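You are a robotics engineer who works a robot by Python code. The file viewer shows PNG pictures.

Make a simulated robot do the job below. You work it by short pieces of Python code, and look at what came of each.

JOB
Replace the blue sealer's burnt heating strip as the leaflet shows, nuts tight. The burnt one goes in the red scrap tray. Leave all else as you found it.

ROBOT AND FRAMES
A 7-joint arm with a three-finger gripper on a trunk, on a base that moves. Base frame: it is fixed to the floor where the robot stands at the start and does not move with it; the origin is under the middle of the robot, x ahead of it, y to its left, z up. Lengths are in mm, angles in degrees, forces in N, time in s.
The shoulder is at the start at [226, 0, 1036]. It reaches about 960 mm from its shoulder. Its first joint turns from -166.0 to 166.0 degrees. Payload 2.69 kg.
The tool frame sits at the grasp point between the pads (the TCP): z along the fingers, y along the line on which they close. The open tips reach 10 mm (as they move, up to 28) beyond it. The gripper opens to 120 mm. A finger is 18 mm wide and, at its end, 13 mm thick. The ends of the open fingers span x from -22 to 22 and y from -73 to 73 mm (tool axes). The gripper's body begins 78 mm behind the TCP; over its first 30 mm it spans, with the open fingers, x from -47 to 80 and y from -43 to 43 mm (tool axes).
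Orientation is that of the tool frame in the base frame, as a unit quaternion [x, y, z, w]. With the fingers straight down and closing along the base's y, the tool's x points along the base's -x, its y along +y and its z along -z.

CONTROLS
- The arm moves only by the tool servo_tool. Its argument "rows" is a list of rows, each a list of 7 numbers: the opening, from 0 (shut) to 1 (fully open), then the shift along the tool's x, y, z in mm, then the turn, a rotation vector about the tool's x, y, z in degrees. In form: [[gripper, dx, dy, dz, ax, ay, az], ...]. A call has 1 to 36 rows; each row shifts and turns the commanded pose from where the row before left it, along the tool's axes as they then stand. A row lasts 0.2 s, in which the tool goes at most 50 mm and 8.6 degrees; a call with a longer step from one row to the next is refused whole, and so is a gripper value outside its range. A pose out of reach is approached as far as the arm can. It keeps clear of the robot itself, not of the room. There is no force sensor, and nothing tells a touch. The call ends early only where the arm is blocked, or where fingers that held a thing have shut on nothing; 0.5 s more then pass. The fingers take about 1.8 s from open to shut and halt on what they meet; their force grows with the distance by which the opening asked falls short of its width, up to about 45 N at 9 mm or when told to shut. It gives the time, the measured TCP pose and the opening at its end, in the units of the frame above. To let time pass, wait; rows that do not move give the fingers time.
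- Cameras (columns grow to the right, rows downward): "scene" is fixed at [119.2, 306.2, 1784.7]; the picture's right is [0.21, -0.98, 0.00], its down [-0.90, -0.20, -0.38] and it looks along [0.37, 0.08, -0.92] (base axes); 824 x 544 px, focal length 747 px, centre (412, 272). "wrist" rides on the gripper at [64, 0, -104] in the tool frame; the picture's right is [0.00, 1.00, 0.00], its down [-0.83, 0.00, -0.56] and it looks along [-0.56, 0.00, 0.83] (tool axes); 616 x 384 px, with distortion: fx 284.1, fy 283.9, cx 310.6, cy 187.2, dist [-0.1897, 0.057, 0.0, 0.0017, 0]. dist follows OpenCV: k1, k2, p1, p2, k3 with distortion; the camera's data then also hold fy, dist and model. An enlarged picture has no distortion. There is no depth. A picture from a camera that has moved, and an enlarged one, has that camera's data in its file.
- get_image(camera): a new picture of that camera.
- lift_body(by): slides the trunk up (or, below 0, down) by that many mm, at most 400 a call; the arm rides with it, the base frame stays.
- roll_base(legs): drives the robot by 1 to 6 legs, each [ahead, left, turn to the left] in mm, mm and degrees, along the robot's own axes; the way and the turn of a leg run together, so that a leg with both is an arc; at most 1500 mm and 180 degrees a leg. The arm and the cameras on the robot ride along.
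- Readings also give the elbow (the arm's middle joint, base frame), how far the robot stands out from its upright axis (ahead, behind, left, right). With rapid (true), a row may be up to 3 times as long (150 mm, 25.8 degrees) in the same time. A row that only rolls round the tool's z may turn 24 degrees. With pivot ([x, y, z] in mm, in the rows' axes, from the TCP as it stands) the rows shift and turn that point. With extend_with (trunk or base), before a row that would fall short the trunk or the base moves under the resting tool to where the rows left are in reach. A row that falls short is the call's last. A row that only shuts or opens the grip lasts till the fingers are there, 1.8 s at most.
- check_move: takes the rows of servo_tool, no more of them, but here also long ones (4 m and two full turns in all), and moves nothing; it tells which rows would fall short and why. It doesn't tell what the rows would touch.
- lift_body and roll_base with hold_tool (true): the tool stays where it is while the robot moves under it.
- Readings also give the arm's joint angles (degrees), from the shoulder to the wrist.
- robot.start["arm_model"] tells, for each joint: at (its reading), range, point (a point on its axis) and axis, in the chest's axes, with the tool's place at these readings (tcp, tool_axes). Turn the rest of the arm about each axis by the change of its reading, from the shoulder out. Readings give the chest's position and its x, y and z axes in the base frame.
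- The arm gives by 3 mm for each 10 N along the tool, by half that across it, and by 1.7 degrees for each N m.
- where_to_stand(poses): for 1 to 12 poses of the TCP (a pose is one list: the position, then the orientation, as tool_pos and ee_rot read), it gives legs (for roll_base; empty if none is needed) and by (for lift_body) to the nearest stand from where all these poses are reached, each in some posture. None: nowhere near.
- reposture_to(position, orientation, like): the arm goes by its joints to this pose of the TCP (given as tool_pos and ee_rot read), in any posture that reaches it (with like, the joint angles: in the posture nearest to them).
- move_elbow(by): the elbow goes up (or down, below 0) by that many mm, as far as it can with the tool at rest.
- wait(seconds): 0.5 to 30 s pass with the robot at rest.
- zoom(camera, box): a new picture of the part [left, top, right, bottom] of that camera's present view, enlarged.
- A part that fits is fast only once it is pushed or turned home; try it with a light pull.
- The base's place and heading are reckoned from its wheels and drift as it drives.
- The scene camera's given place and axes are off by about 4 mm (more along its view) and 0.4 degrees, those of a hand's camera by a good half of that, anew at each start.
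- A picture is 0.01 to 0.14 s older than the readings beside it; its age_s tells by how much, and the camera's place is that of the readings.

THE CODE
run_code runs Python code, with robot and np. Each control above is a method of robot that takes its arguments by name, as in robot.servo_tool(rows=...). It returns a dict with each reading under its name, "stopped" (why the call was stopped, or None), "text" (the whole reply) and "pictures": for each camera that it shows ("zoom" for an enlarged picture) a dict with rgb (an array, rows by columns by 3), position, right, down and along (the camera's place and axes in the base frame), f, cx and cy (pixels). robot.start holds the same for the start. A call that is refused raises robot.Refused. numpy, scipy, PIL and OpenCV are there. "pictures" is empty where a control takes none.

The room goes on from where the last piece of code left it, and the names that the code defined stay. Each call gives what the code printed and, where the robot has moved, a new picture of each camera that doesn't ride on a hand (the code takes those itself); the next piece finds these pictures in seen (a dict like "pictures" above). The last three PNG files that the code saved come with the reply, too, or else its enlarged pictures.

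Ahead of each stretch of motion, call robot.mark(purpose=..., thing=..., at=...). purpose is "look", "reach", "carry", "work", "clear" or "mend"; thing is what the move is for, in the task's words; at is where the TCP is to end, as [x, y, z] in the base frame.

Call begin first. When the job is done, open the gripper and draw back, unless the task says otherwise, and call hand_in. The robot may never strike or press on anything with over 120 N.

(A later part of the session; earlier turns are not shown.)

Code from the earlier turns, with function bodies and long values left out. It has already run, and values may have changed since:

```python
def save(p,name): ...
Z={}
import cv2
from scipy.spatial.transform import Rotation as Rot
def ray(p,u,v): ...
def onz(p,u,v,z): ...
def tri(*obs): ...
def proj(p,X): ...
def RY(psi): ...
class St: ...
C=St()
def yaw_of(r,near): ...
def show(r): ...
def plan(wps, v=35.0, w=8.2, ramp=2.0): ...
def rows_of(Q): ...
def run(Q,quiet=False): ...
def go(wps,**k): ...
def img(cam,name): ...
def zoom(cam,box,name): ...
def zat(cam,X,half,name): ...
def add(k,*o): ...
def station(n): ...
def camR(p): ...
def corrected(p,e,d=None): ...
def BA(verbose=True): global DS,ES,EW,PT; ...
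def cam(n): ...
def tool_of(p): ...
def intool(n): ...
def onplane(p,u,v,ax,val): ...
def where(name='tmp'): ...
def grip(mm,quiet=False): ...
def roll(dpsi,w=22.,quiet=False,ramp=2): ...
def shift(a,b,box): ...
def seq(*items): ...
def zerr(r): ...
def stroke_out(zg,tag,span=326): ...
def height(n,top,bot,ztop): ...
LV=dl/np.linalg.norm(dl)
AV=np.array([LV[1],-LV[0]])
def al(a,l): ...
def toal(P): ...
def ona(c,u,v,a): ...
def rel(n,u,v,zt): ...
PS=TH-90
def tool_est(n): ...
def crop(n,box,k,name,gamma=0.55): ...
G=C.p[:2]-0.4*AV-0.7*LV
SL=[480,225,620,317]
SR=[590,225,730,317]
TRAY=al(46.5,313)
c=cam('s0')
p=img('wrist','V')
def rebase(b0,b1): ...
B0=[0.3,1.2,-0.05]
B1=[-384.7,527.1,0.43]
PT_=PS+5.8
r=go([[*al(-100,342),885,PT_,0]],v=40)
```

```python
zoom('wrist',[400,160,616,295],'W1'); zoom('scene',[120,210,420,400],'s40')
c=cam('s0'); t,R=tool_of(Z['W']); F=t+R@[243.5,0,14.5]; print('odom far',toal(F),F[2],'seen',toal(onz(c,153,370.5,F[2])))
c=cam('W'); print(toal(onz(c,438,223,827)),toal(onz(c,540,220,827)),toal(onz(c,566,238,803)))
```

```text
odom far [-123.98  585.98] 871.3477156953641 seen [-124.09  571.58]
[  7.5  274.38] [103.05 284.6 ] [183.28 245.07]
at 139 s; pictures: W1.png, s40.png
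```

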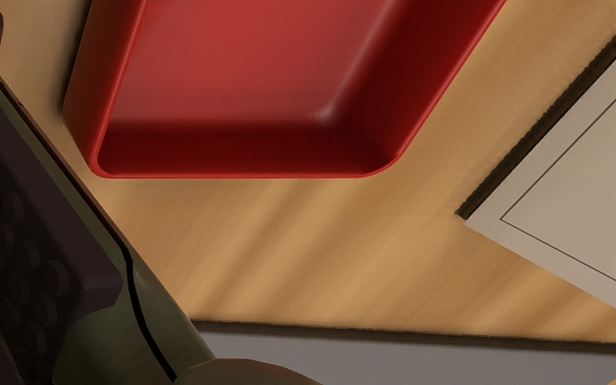

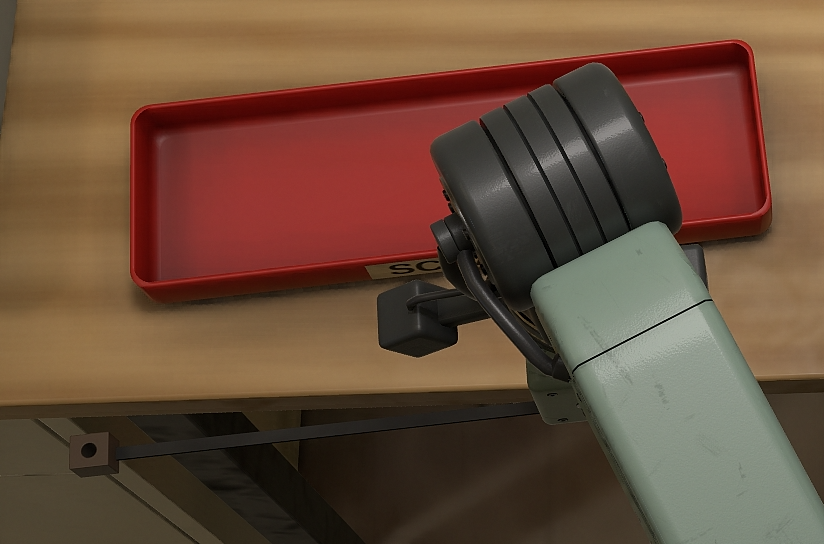

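```python
TR=al(49,326)
robot.mark(purpose='carry',thing='burnt heating strip',at=[*TR,835])
r=go([[*al(20,327),878,PT_,0],[*TR,864,PT_,0]],v=30); where(); img('wrist','X'); print(toal(r['elbow']))
zoom('scene',[150,110,480,330],'s41')
```

```text
t 141.2 pos [505.8, 479.5, 865.5] yaw -70.46 tilt [-0.13 -0.19] grip 16.0 | cmd [503.99 478.53 864.  ] -70.35 stopped None
   q [33.0, 94.7, -86.9, 56.2, -87.9, 95.4, -85.6] elbow [162.3, 367.9, 1066.2] chest [-258.4, 530.3, 1036.3]
   cam-tool [503.06 477.98 866.17] err [-0.93 -0.55  2.17] yaw -70.70 tilt [-0.1 -0.1]
[-309.24  300.36]
at 141 s; pictures: scene, X.png, s41.png
```

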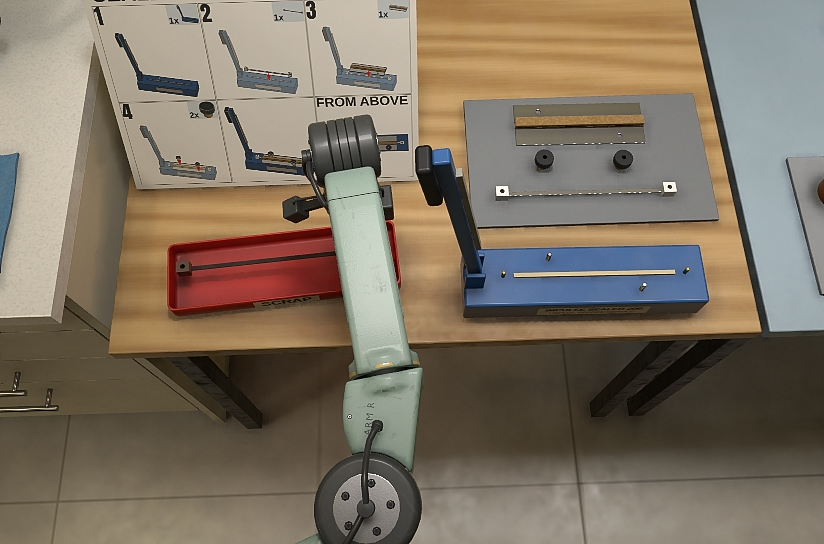

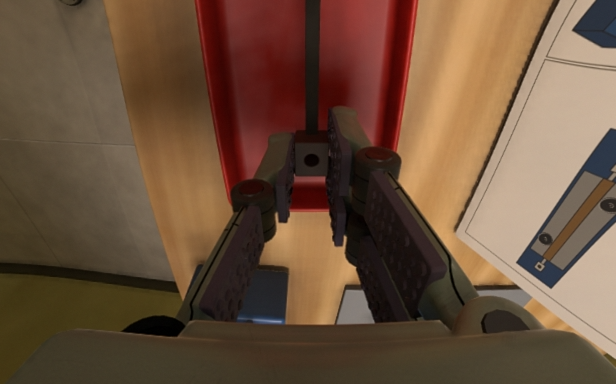

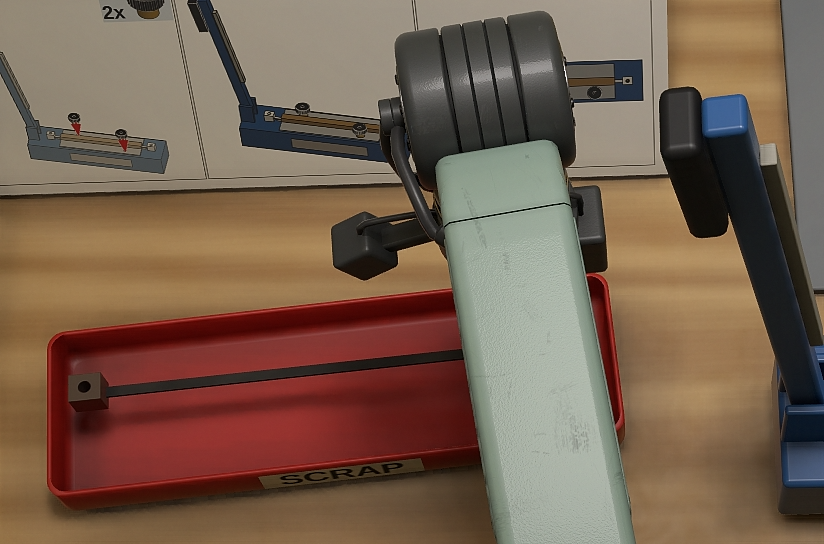

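```python
TR=al(48,321)
r=run(seq(('go',[[*TR,841,PT_,0]],dict(v=12,ramp=1)),('go',[[*TR,832.8,PT_,0]],dict(v=5,ramp=1)))); zerr(r)
zoom('wrist',[220,100,400,212],'X1'); zoom('scene',[160,225,300,317],'s42')
```

```text
t 142.9 pos [504.9, 474.9, 835.2] yaw -70.62 tilt [-0.12  0.23] grip 16.0 | cmd [504.22 473.44 832.8 ] -70.35 stopped None
   q [33.7, 92.3, -88.1, 56.8, -88.9, 93.0, -85.8] elbow [159.3, 363.1, 1051.7] chest [-258.4, 530.3, 1036.4]
   cam-tool [503.37 475.39 834.67] err [-0.84  1.95  1.87] yaw -70.67 tilt [-0.16  0.06]
   zerr 2.14
at 143 s; pictures: scene, X1.png, s42.png
```

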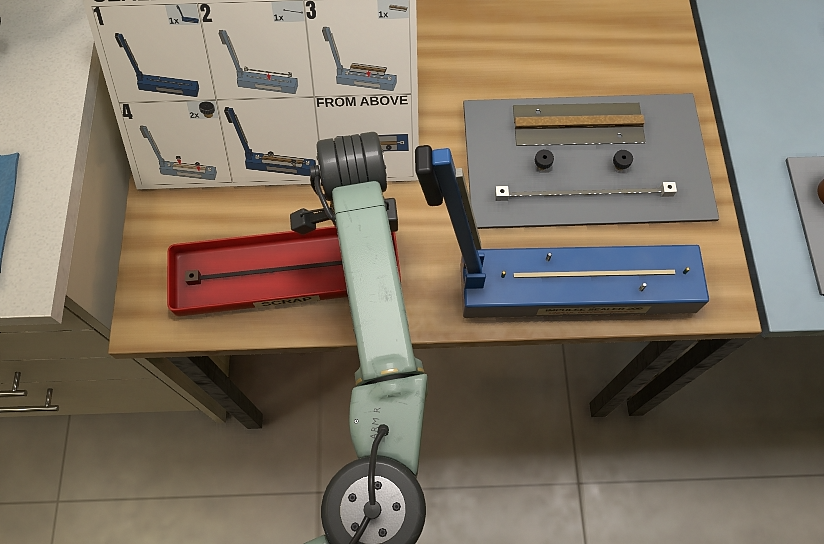

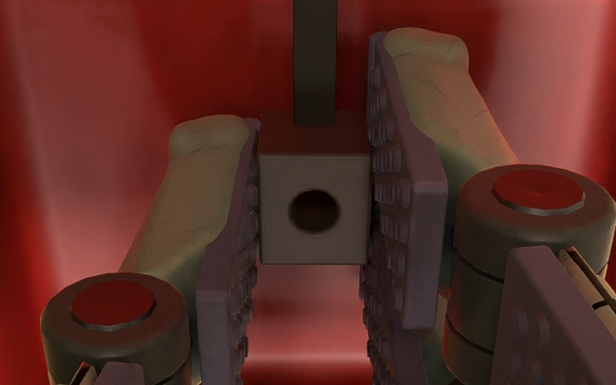

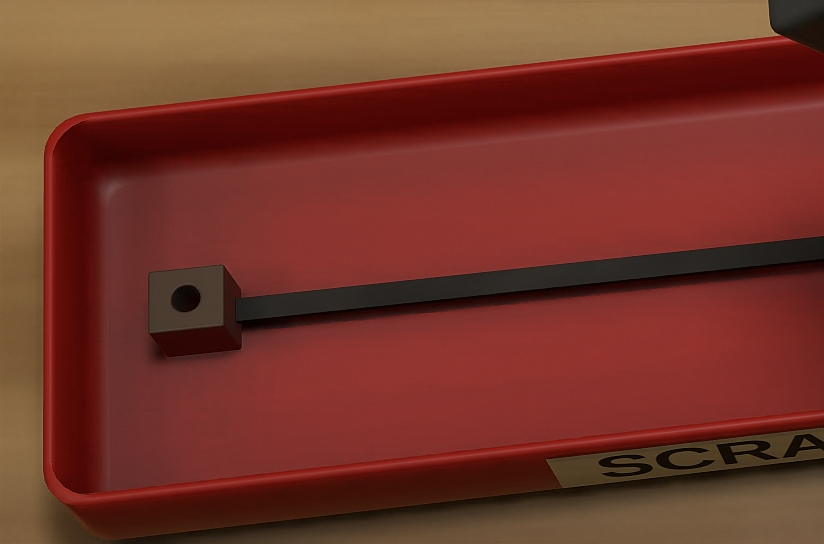

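```python
robot.mark(purpose='clear',thing='burnt heating strip',at=[*al(-215,385),925])
r=run(seq(('g',30)),True); zoom('scene',[160,225,300,317],'s43'); print(shift('s42','s43',[140,255,250,360]))
r=go([[*TR,865,PT_,30],[*al(-20,340),905,PT_-2,30],[*al(-215,385),925,PS+0.5,30]],v=42); where()
zoom('scene',[150,180,420,340],'s44')
```

```text
[1.45 0.09 0.99]
t 145.9 pos [234.9, 475.7, 927.2] yaw -75.62 tilt [0.07 0.09] grip 30.6 | cmd [233.54 472.64 925.  ] -75.65 stopped None
   q [70.9, 100.5, -75.4, 121.1, -73.5, 96.6, -51.4] elbow [-7.9, 212.2, 1111.0] chest [-258.4, 530.3, 1036.3]
   cam-tool [232.96 474.33 926.08] err [-0.58  1.69  1.08] yaw -75.65 tilt [0.17 0.15]
at 146 s; pictures: scene, s43.png, s44.png
```

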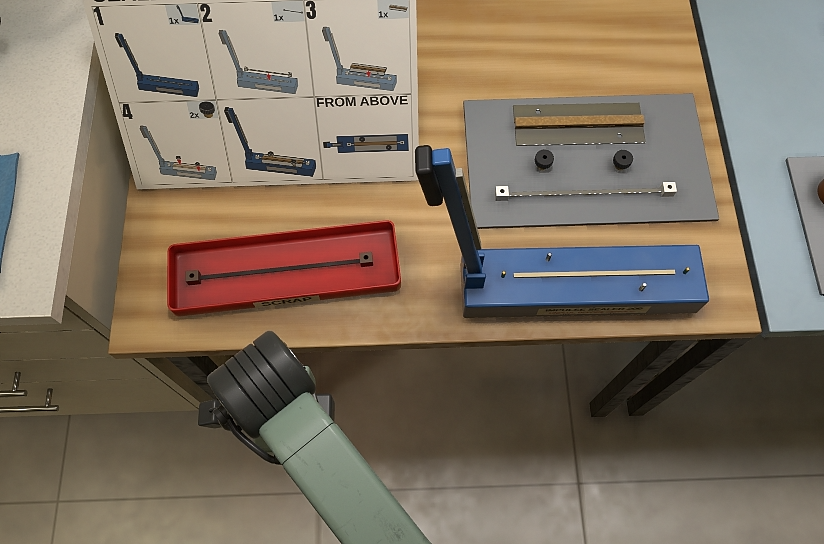

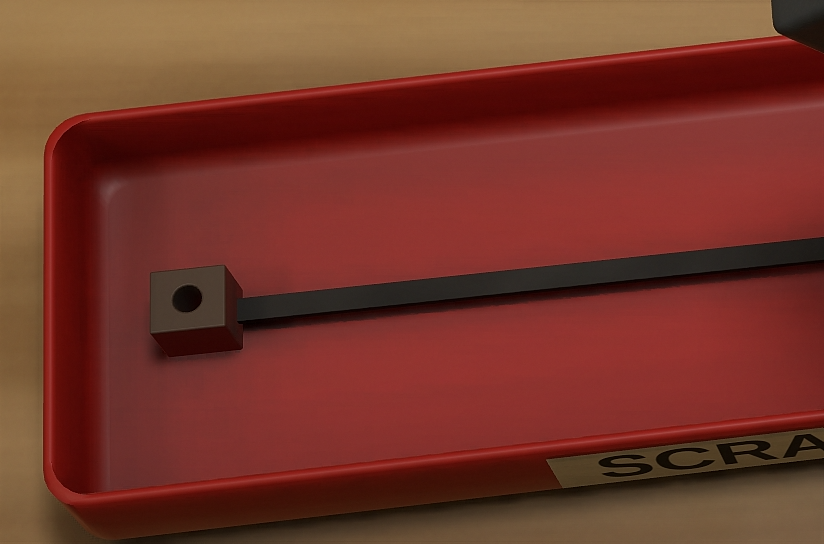

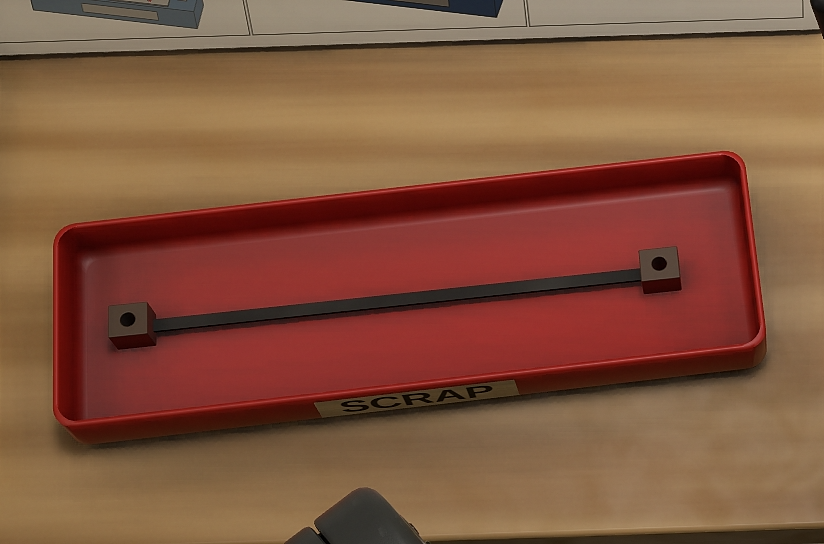

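```python
robot.mark(purpose='reach',thing='new heating strip',at=[*PT['nR'][:2],838])
r=robot.roll_base(legs=[[365,-505,0]]); print(r['text']); C.last=r
ax=r['chest axes'][0]; B2=[*r['robot x, y, heading'][:2],np.degrees(np.arctan2(ax[1],ax[0]))]; rebase(B1,B2); print(C.p,C.psi); where()
p=img('wrist','Y')
```

```text
t: 150.4
tool_pos: [604.4, -31.9, 927.6]
ee_rot: [0.61, 0.793, 0.0, -0.001]
grip_width: 30.6
joint angles: [70.7, 100.6, -75.5, 120.9, -73.3, 96.8, -51.4]
elbow: [368.3, -297.2, 1112.4]
trunk travel left (down, up): [-613.0, 0.0]
robot x, y, heading: [-12.2, 16.2, 0.8]
stands out: [669.0, 306.0, 306.0, 391.0]
chest position: [111.2, 19.6, 1036.3]
chest axes: [[0.9999, 0.0166, 0.0002], [-0.0166, 0.9999, -0.0001], [-0.0002, 0.0001, 1.0]]
[606.51 -32.64 925.  ] -75.1319148437252
   cam-tool [603.08 -31.82 928.77] err [-3.44  0.82  3.77] yaw -75.21 tilt [-0.08  0.01]
at 150 s; pictures: scene, Y.png
```

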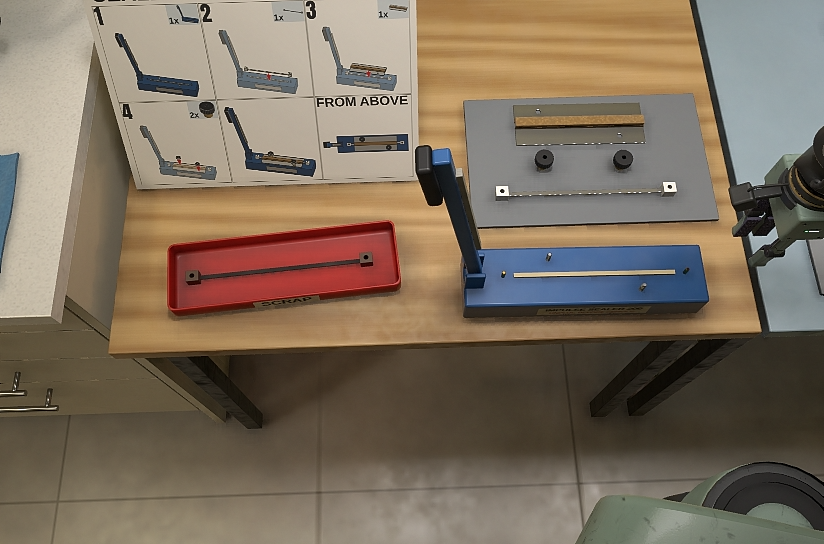

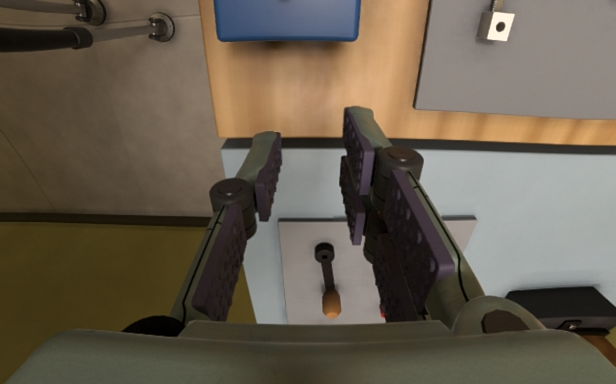

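```python
zoom('wrist',[390,0,590,125],'Y1'); zoom('wrist',[200,0,380,112],'Y2')
c=cam('T2'); print([toal(onz(c,u,v,853)) for u,v in [(222,277),(400,277)]])
```

```text
[array([ -17.24, -149.98]), array([  17.9 , -149.87])]
at 150 s; pictures: Y1.png, Y2.png
```

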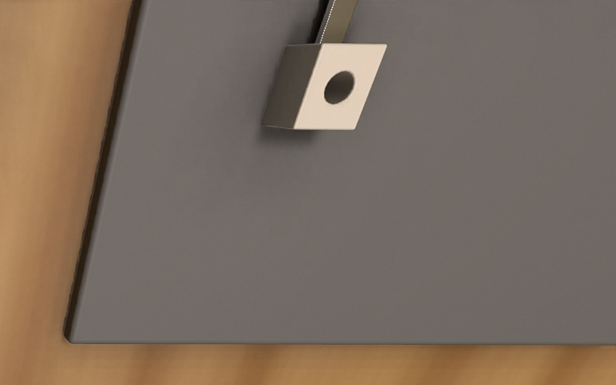

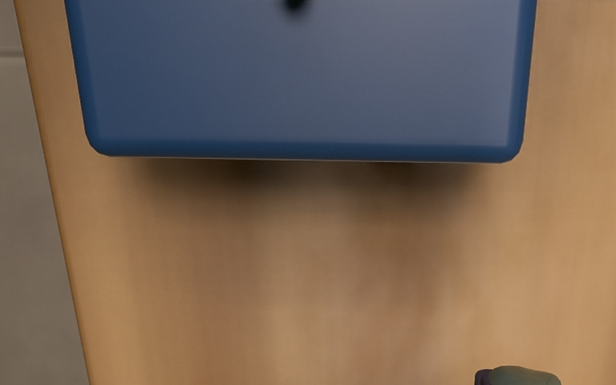

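```python
BA(False)
c=cam('Y1'); c['position']=c['position']-[0,0,1.0]
n_od=onz(c,339,87,PT['nR'][2]); print(toal(n_od),toal(PT['nR']),toal(PT['nL']))
e1,e2=onz(c,80,342.5,808),onz(c,610,344.5,808); print(toal(e1),toal(e2),np.degrees(np.arctan2(*(toal(e2)-toal(e1))[::-1])),np.degrees(np.arctan2(*(toal(PT['mFR'])-toal(PT['mNR']))[::-1])))
c=cam('Y2'); c['position']=c['position']-[0,0,1.0]
e1,e2=onz(c,110,156,853),onz(c,500,162.5,853); print(toal(e1),toal(e2),np.degrees(np.arctan2(*(toal(e2)-toal(e1))[::-1])))
print(toal(onz(c,65,2,853)),toal(onz(c,86,135,853)),toal(onz(c,537,2,853)),toal(onz(c,523,140,853)))
d=PT['nL']-PT['nR'];THN=np.degrees(np.arctan2(-d[0],d[1]));print(THN,np.linalg.norm(d))
d=PT['pinL']-PT['pinR'];print(np.degrees(np.arctan2(-d[0],d[1])),np.linalg.norm(d))
```

```text
[ 154.48 -129.08] [ 147.28 -134.03] [145.62 109.79]
[ 112.33 -199.74] [ 284.95 -196.63] 1.0310885457661834 0.6829484504786066
[ -30.37 -146.17] [  45.14 -145.61] 0.4239262142450314
[ -34.49 -122.28] [ -34.39 -142.73] [  49.04 -120.42] [  49.15 -141.71]
14.237027333675135 243.83358488022776
13.904860372220622 243.85887558273507
at 150 s; pictures: none, as the robot has not moved
```

```python
C.p[:2]=np.array([603.3,-31.85])-7.25*AV-4.6*LV; C.psi=-75.52; C.R=RY(C.psi)
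PN=THN-90; NR=PT['nR'][:2].copy()
r=go([[*al(120,-150),905,PN,30],[*NR,857,PN,30]],v=30); where()
img('wrist','AA'); zoom('wrist',[200,0,420,137],'AA1'); zoom('wrist',[220,90,400,202],'AA2')
```

```text
t 152.4 pos [715.2, 64.4, 858.2] yaw -75.14 tilt [-0.25  0.05] grip 30.6 | cmd [709.52  55.39 857.  ] -75.76 stopped None
   q [47.2, 97.7, -87.8, 101.5, -81.9, 90.8, -49.5] elbow [485.6, -212.2, 1085.8] chest [111.5, 19.3, 1036.3]
   cam-tool [713.92  63.17 858.75] err [4.41 7.78 1.75] yaw -75.09 tilt [-0.24 -0.02]
at 152 s; pictures: scene, AA.png, AA1.png, AA2.png
```

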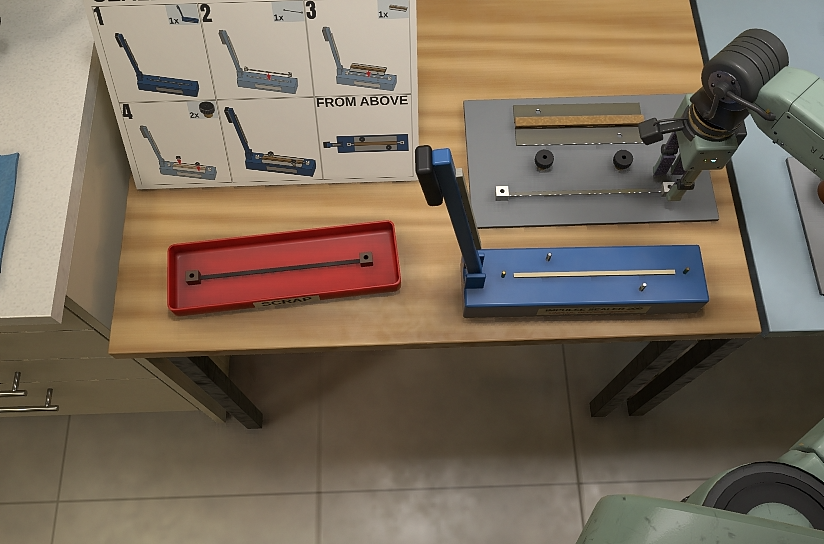

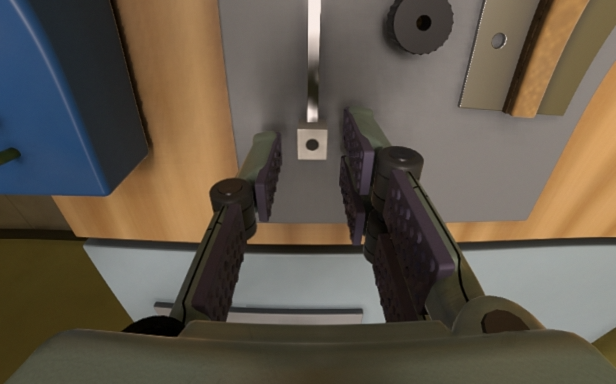

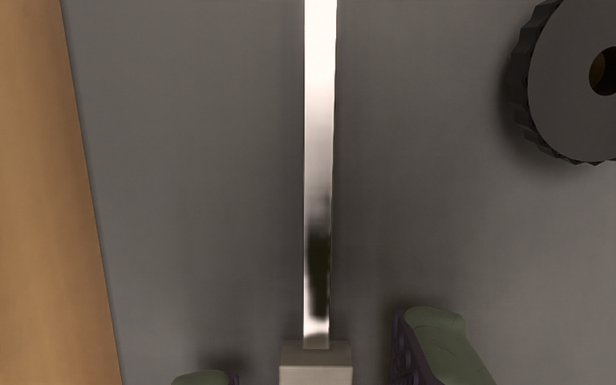

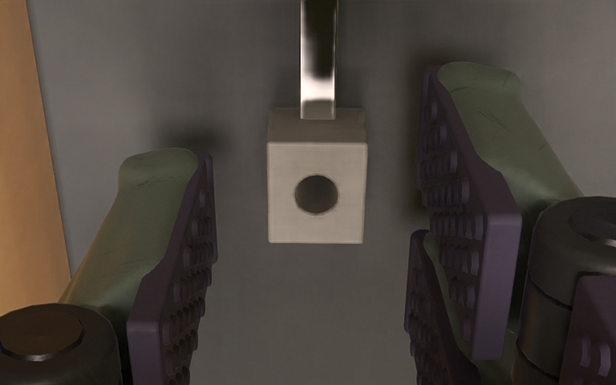

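```python
def edges(n,rows,uc,hw,zt,win=7):
    g=cv2.GaussianBlur(cv2.cvtColor(Z[n]['rgb'],cv2.COLOR_RGB2LAB).astype(np.float32),(0,0),1.0)
    gx=np.linalg.norm(np.gradient(g,axis=1),axis=2); q=intool(n); P=[]
    for v in rows:
        f=(v-rows[0])/(rows[-1]-rows[0]); c=uc[0]+(uc[1]-uc[0])*f; h=hw[0]+(hw[1]-hw[0])*f; us=[]
        for s in (-1,1):
            a=int(round(c+s*h))-win; seg=gx[v-1:v+2,a:a+2*win+1].mean(0); i=int(np.clip(np.argmax(seg),1,2*win-1))
            us.append(a+i+0.5*(seg[i-1]-seg[i+1])/(seg[i-1]-2*seg[i]+seg[i+1]-1e-9))
        A_,B_=onplane(q,us[0],v,2,zt),onplane(q,us[1],v,2,zt); P.append([*((A_+B_)/2)[:2],B_[1]-A_[1]])
    P=np.array(P); k=np.polyfit(P[:,0],P[:,1],1)
    for _ in range(3):
        e=P[:,1]-np.polyval(k,P[:,0]); m=np.abs(e)<max(0.02,2*np.std(e)); k=np.polyfit(P[m,0],P[m,1],1); P=P[m]
    return 'yaw %.3f y0 %.2f width %.2f sd %.3f'%(np.degrees(k[0]),k[1],np.median(P[:,2]),np.std(P[:,1]-np.polyval(k,P[:,0])))
RW=list(range(4,330,3))
print('T1',edges('T1',RW,(314.5,313),(17,13),46)); print('U1',edges('U1',RW,(316,315),(19,15),24)); print('U4',edges('U4',RW,(316,315),(19,15),24)); print('AA1',edges('AA1',RW,(321,316),(17,13),44))
zt=858.5-PT['nR'][2]; print(zt,rel('AA2',316,194.5,zt),[rel('AA2',*x,zt) for x in [(267,142),(367,143),(363,243.5),(269,242.5)]])
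print([rel('T2',*x,36.24) for x in [(262.5,135),(362.5,135),(359.5,235.5),(265.5,235)]], rel('U3',314.5,211.5,14))
```

```text
T1 yaw 0.085 y0 -0.58 width 6.13 sd 0.014
U1 yaw 0.027 y0 -0.38 width 6.15 sd 0.019
U4 yaw -0.195 y0 -0.12 width 6.01 sd 0.055
AA1 yaw 0.249 y0 0.26 width 5.57 sd 0.021
33.83375868274982 [-1.31  0.21 33.83] [array([ 7.65, -7.55, 33.83]), array([ 7.56,  8.13, 33.83]), array([-10.25,   8.16,  33.83]), array([-10.13,  -7.58,  33.83])]
[array([ 7.84, -8.35, 36.24]), array([ 7.92,  7.53, 36.24]), array([-10.02,   7.68,  36.24]), array([-9.99, -8.25, 36.24])] [-0.08 -0.17 14.  ]
at 152 s; pictures: none, as the robot has not moved
```

```python
G=C.p[:2]+0.35*AV-1.0*LV; PN=C.psi-0.3
SN=[480,150,620,242]; zoom('scene',SN,'s45')
r=run(seq(('go',[[*G,836.9,PN,30]],dict(v=10,ramp=1)),('g',0))); where()
zoom('wrist',[200,0,420,137],'AB1'); zoom('wrist',[220,100,400,212],'AB2'); zoom('scene',SN,'s46'); print(shift('s45','s46',[85,200,180,300]))
print(edges('AB1',RW,(317,315),(19,15),24))
```

```text
t 154.4 pos [717.7, 62.2, 838.9] yaw -75.62 tilt [-0.09  0.07] grip 15.8 | cmd [710.09  54.5  836.9 ] -76.06 stopped None
   q [47.3, 96.3, -89.6, 101.7, -83.6, 89.3, -49.0] elbow [482.2, -212.1, 1074.8] chest [111.5, 19.3, 1036.3]
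   cam-tool [716.1   62.95 838.29] err [6.01 8.45 1.39] yaw -75.61 tilt [-0.27 -0.06]
[-0.02 -0.11  1.  ]
yaw -0.444 y0 -0.18 width 5.55 sd 0.026
at 154 s; pictures: scene, AB1.png, AB2.png, s46.png
```

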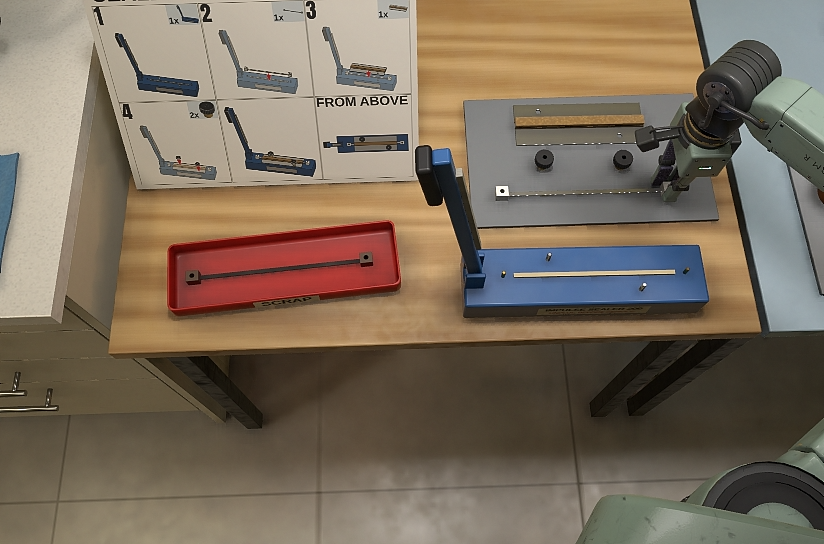

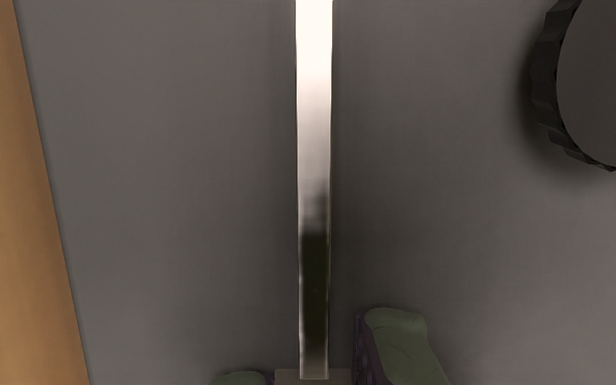

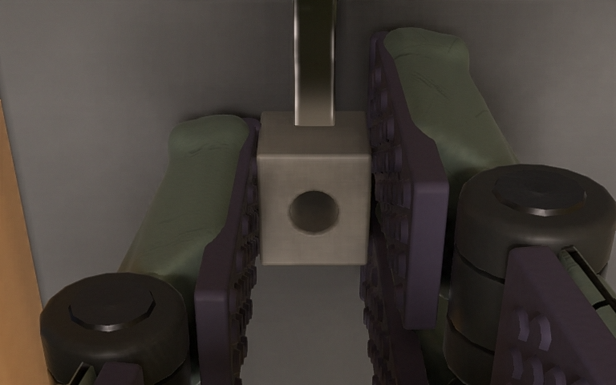

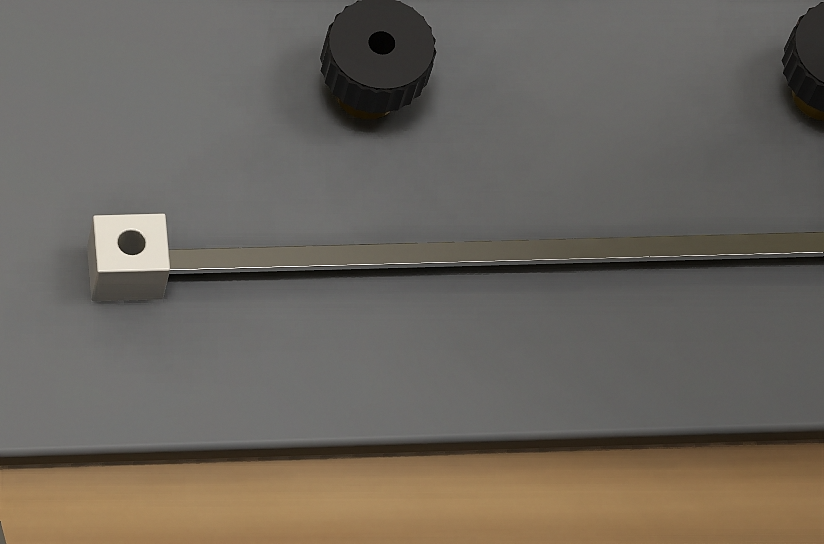

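```python
H=np.array([564.5,31.3])
robot.mark(purpose='carry',thing='new heating strip',at=[*H,884])
r=go([[*G,860,PN,0],[*al(100,-130),912,-76.15,0],[*al(12,-123),916,-76.25,0],[*H,902,-76.25,0]],v=25); where()
zoom('wrist',[220,100,400,212],'AC2'); zoom('wrist',[200,0,420,137],'AC1');  zoom('scene',SL,'s47'); zoom('scene',SR,'s48')
```

```text
t 157.1 pos [570.3, 37.6, 903.8] yaw -75.62 tilt [-0.16 -0.02] grip 15.8 | cmd [564.5  31.3 902. ] -76.25 stopped None
   q [64.7, 101.4, -77.4, 128.8, -73.1, 92.6, -37.6] elbow [396.5, -278.1, 1115.1] chest [111.5, 19.3, 1036.3]
   cam-tool [569.59  37.13 905.43] err [5.09 5.83 3.43] yaw -75.52 tilt [-0.22 -0.08]
at 157 s; pictures: scene, AC1.png, s47.png, s48.png
```

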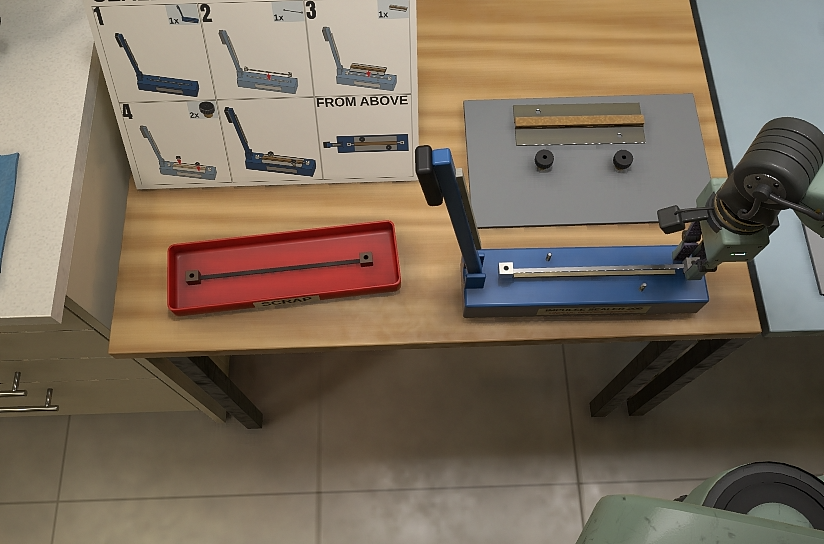

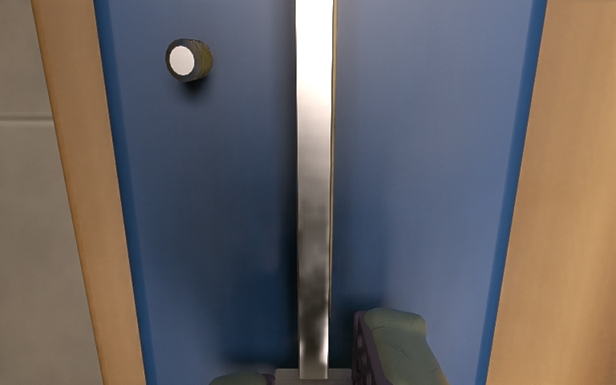

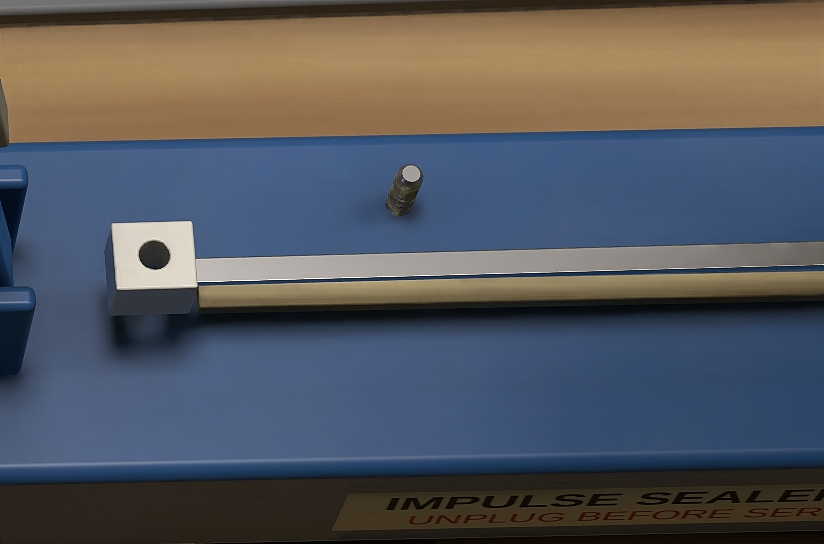

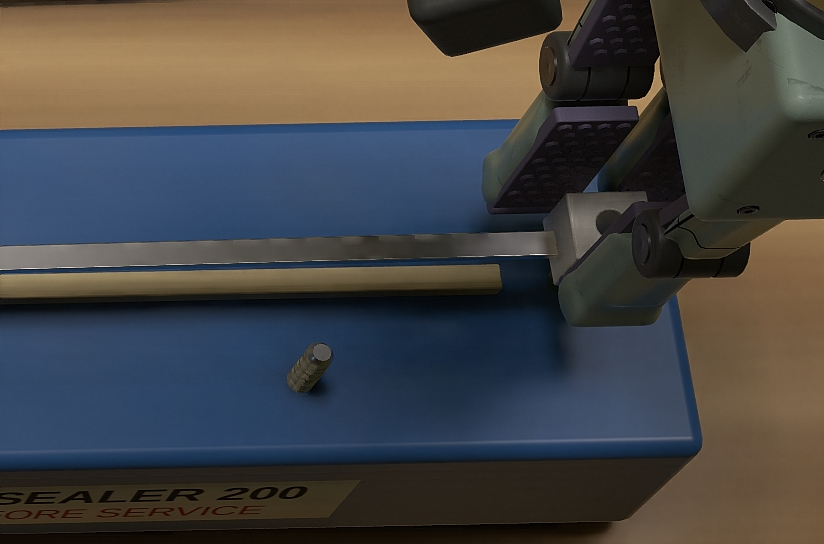

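View /workdir/runs/start0/U4.png

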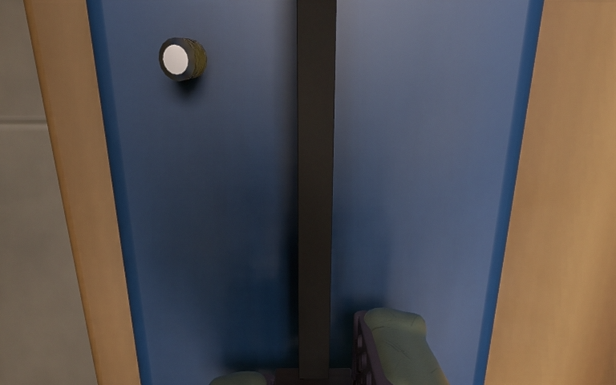

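```python
cl,cr=cam('s47'),cam('s48')
pl=toal(onz(cl,141.5,282,869)); pr=toal(onz(cr,576,259.5,869)); print(pl,pr)
for z in (888.5,889.5,890.5,891.5):
    print(z,'new L',toal(onz(cl,154,254.5,z))-pl,'R',toal(onz(cr,609.5,224,z))-pr,'| old L',toal(onz(cl,152.5,247,z))-pl,'R',toal(onz(cr,607,222.5,z))-pr)
print(shift('s37','s48',[480,105,620,215]),shift('s37','s48',[560,250,750,330]),shift('s37','s48',[410,5,570,70]),shift('U4','AC1',[150,30,215,90]))
print(edges('AC1',RW,(315,314),(19,15),24))
print(rel('AC1',181.5,60.5,30),rel('U4',175,59,29.6))
```

```text
[ -0.23 121.96] [   0.06 -121.88]
888.5 new L [-1.34 -0.51] R [ 0.48 -0.87] | old L [ 0.46 -0.3 ] R [ 0.85 -0.38]
889.5 new L [-1.75 -0.36] R [ 0.07 -0.46] | old L [ 0.05 -0.15] R [0.44 0.03]
890.5 new L [-2.15 -0.22] R [-0.34 -0.05] | old L [-0.36 -0.01] R [0.02 0.45]
891.5 new L [-2.56 -0.08] R [-0.75  0.37] | old L [-0.77  0.13] R [-0.39  0.86]
[ 1.32 -0.73  0.9 ] [ 1.69 -1.1   0.92] [-1.04 -2.86  0.97] [6.4  1.02 0.99]
yaw -0.510 y0 -0.09 width 5.56 sd 0.128
[ 62.21 -22.35  30.  ] [ 62.42 -23.33  29.6 ]
at 157 s; pictures: none, as the robot has not moved
```

```python
H=C.p[:2]+0.55*AV+0.15*LV
r=run([[*H,899.5,C.psi-0.32,0]]); where()
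zoom('wrist',[200,0,420,137],'AD1');  zoom('scene',SL,'s49'); zoom('scene',SR,'s50')
def holes(nl,nr,z):
    a=shift('s47',nl,[112,224,194,288]); b=shift('s48',nr,[560,190,650,260]); print(a,b)
    for zz in (z-1,z,z+1): print(zz,'L',toal(onz(cl,154+a[0],254.5+a[1],zz-0.8))-pl,'R',toal(onz(cr,609.5+b[0],224+b[1],zz))-pr)
holes('s49','s50',888.1); print(shift('AC1','AD1',[150,30,215,90]))
```

```text
t 157.6 pos [570.6, 36.8, 902.4] yaw -76.03 tilt [-0.14 -0.18] grip 15.8 | cmd [565.    31.58 899.5 ] -76.57 stopped None
   q [64.5, 101.3, -77.8, 128.7, -73.5, 92.4, -37.2] elbow [398.6, -278.8, 1118.0] chest [111.6, 19.3, 1036.3]
   cam-tool [570.56  37.32 901.82] err [5.57 5.74 2.32] yaw -76.21 tilt [-0.16 -0.15]
[-0.47 -9.79  0.98] [-3.06 -1.58  0.96]
887.1 L [ 1.9  -0.87] R [ 1.44 -0.84]
888.1 L [ 1.49 -0.73] R [ 1.03 -0.42]
889.1 L [ 1.08 -0.59] R [ 0.62 -0.01]
[-14.27  -1.76   0.98]
at 158 s; pictures: scene, AD1.png, s49.png, s50.png
```

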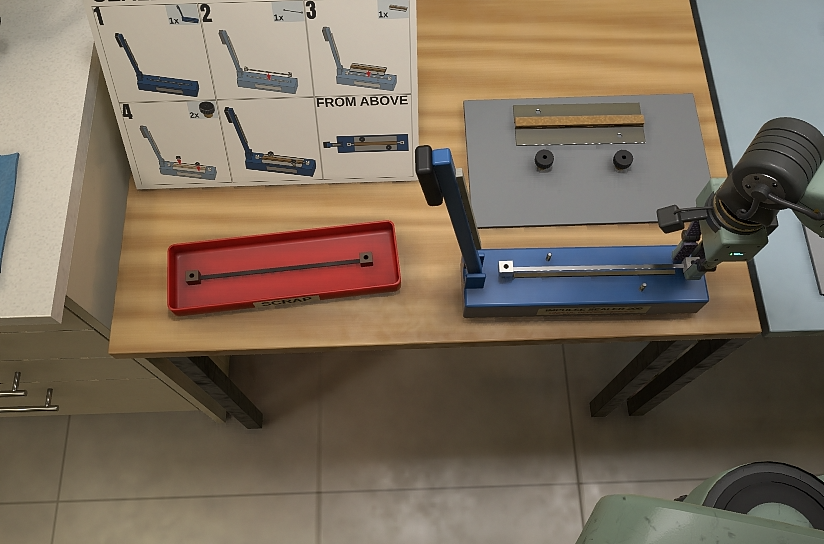

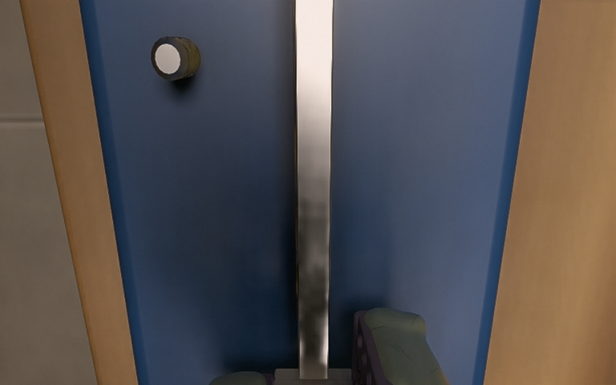

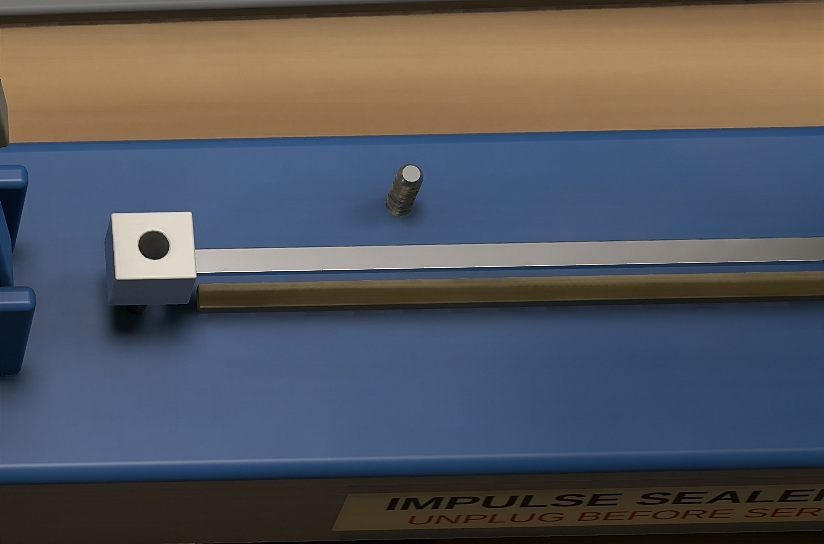

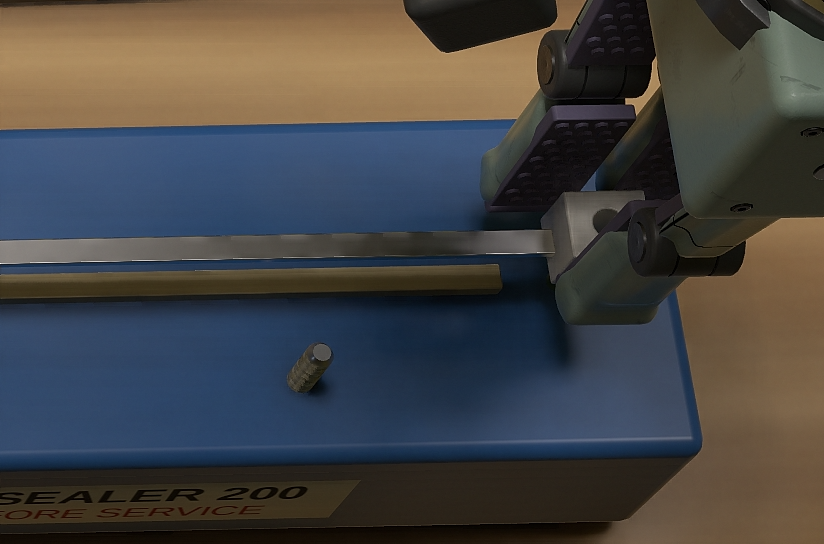

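```python
H=C.p[:2]-0.65*AV+0.3*LV
r=run([[*H,898.5,C.psi,0],[*H,896.5,C.psi,0],[*H,894.5,C.psi,0],[*H,892.5,C.psi,0]]); zerr(r)
zoom('wrist',[200,0,420,137],'AE1');  zoom('scene',SL,'s51'); zoom('scene',SR,'s52')
holes('s51','s52',881)
```

```text
t 158.7 pos [570.7, 37.9, 894.8] yaw -76.03 tilt [-0.14 -0.18] grip 15.8 | cmd [564.3   31.71 892.5 ] -76.57 stopped None
   q [64.5, 100.9, -78.7, 129.3, -74.3, 91.9, -36.9] elbow [398.8, -279.9, 1111.9] chest [111.6, 19.3, 1036.3]
   cam-tool [568.5   37.9  895.37] err [4.21 6.18 2.87] yaw -76.21 tilt [-0.25 -0.22]
   zerr 2.59
[-7.65  7.04  0.98] [-17.37  15.66   0.96]
880 L [ 0.8 -0. ] R [0.28 0.09]
881 L [0.39 0.14] R [-0.13  0.5 ]
882 L [-0.01  0.28] R [-0.54  0.91]
at 159 s; pictures: scene, AE1.png, s51.png, s52.png
```

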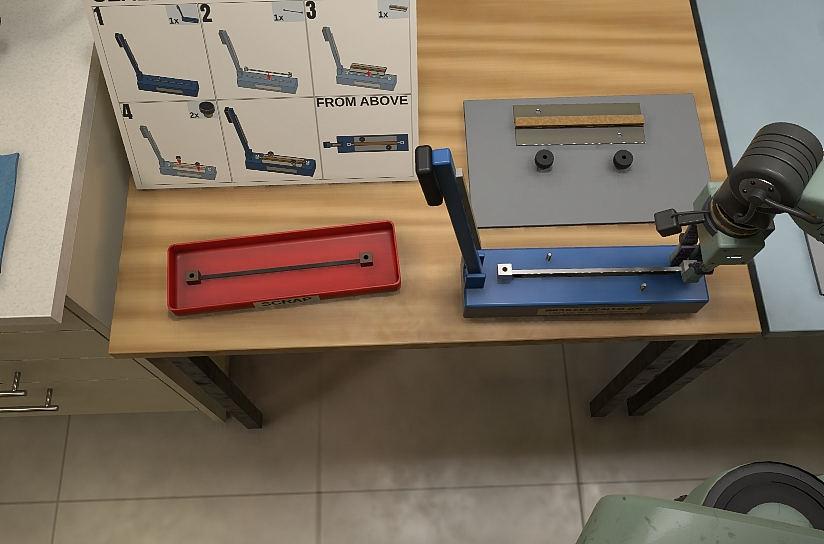

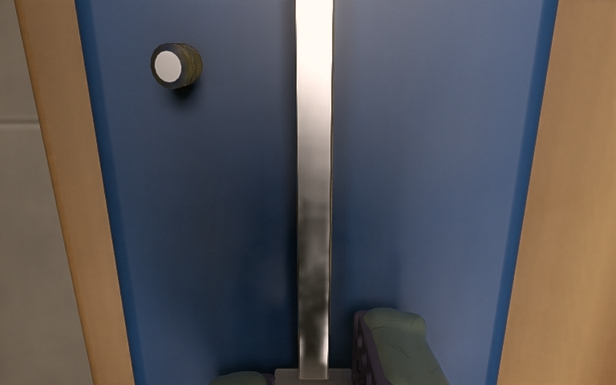

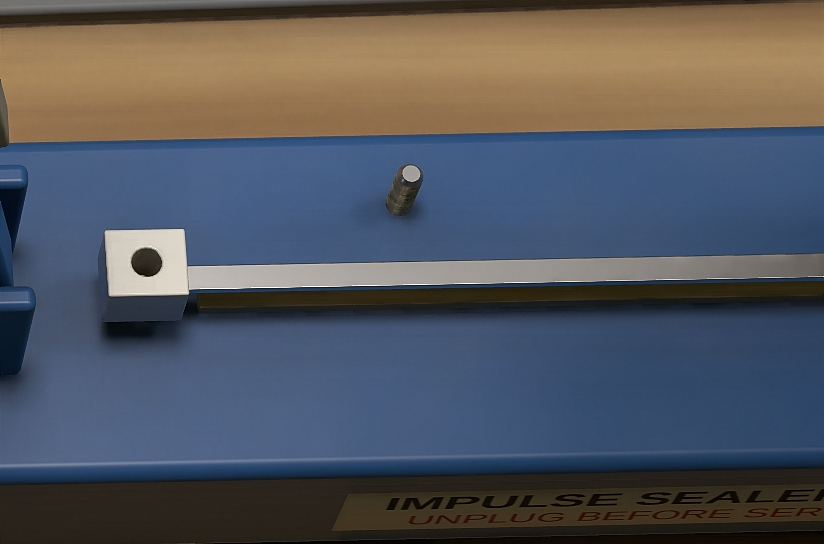

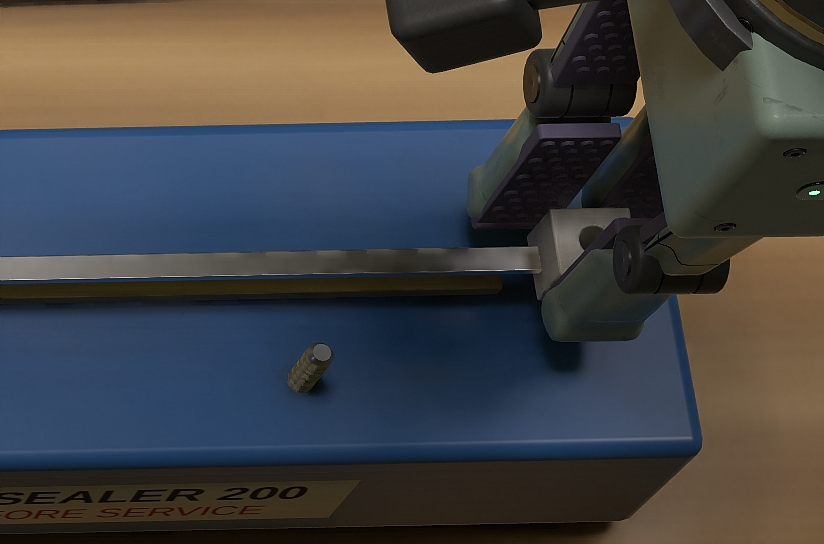

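```python
r=go([[*H,881.6,C.psi,0]],v=4,ramp=1); zerr(r)
zoom('wrist',[220,100,400,212],'AF2'); zoom('scene',SL,'s53'); zoom('scene',SR,'s54')
holes('s53','s54',871.7)
```

```text
t 159.7 pos [571.6, 38.6, 886.2] yaw -76.03 tilt [-0.16 -0.02] grip 15.8 | cmd [564.3   31.71 881.6 ] -76.57 stopped None
   q [64.6, 100.2, -80.0, 129.7, -75.7, 91.1, -36.8] elbow [401.9, -279.9, 1103.2] chest [111.3, 19.3, 1036.4]
   cam-tool [569.55  37.37 886.41] err [5.25 5.66 4.81] yaw -76.17 tilt [-0.19  0.04]
   zerr 4.70
[-11.57  21.02   0.89] [-31.11  31.23   0.87]
870.7 L [ 1.2  -0.19] R [ 0.34 -0.02]
871.7 L [ 0.8  -0.05] R [-0.06  0.39]
872.7 L [0.4  0.09] R [-0.46  0.79]
at 160 s; pictures: scene, AF2.png, s53.png, s54.png
```

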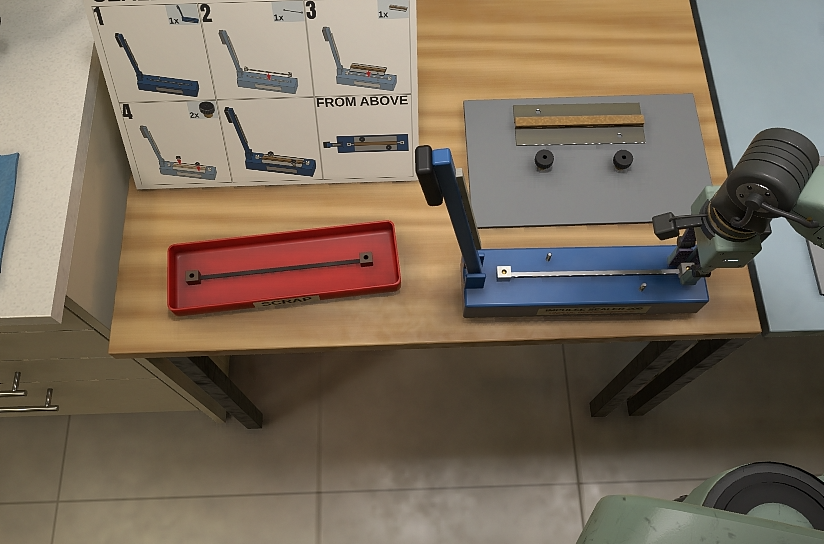

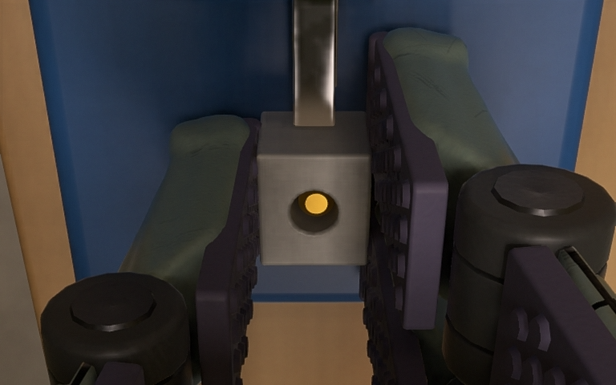

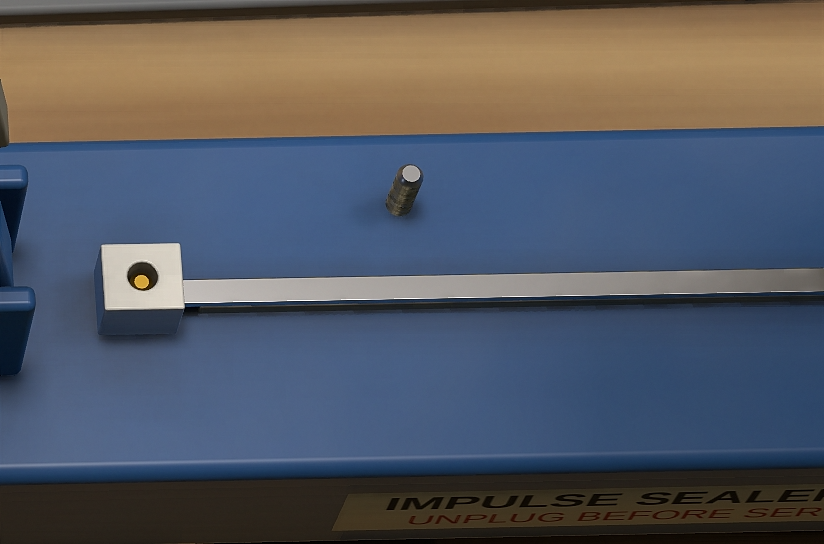

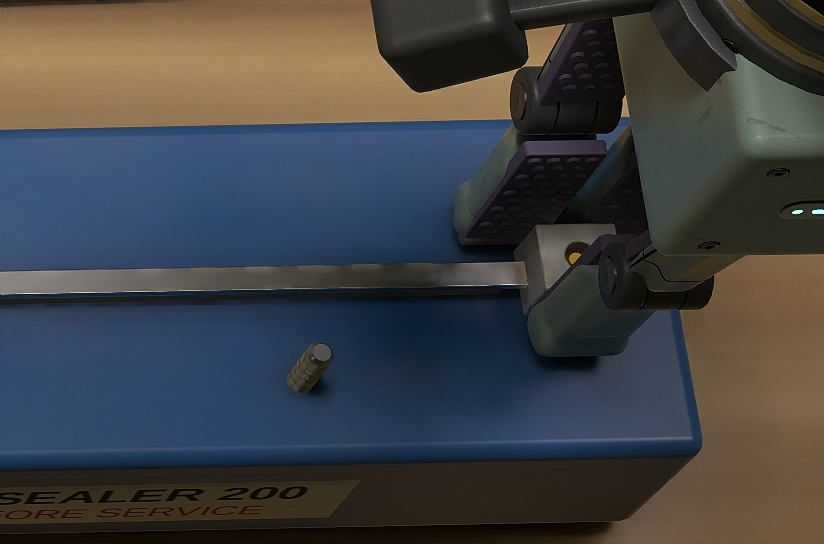

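```python
robot.mark(purpose='clear',thing='new heating strip',at=[*H,915])
run(seq(('g',30)),True)
PM2=np.array([798.0,198.2])
robot.mark(purpose='reach',thing='cover plate',at=[*PM2,840])
r=go([[*H,908,C.psi,30],[*al(50,-102),925,PS,30],[*al(245,-25),895,PS,30],[*PM2,853,PS,30]],v=35); where()
zoom('scene',[480,225,730,330],'s55'); zoom('wrist',[200,0,420,137],'AG1'); zoom('wrist',[230,200,390,300],'AG2')
```

```text
t 163.4 pos [804.1, 207.0, 854.3] yaw -75.62 tilt [-0.16 -0.02] grip 30.6 | cmd [798.  198.2 853. ] -76.15 stopped None
   q [19.7, 97.9, -92.4, 72.1, -81.6, 90.2, -51.1] elbow [563.3, -61.5, 1085.8] chest [111.6, 19.4, 1036.3]
   cam-tool [802.2  207.14 855.33] err [4.2  8.94 2.33] yaw -75.62 tilt [-0.21  0.1 ]
at 163 s; pictures: scene, s55.png, AG1.png, AG2.png
```

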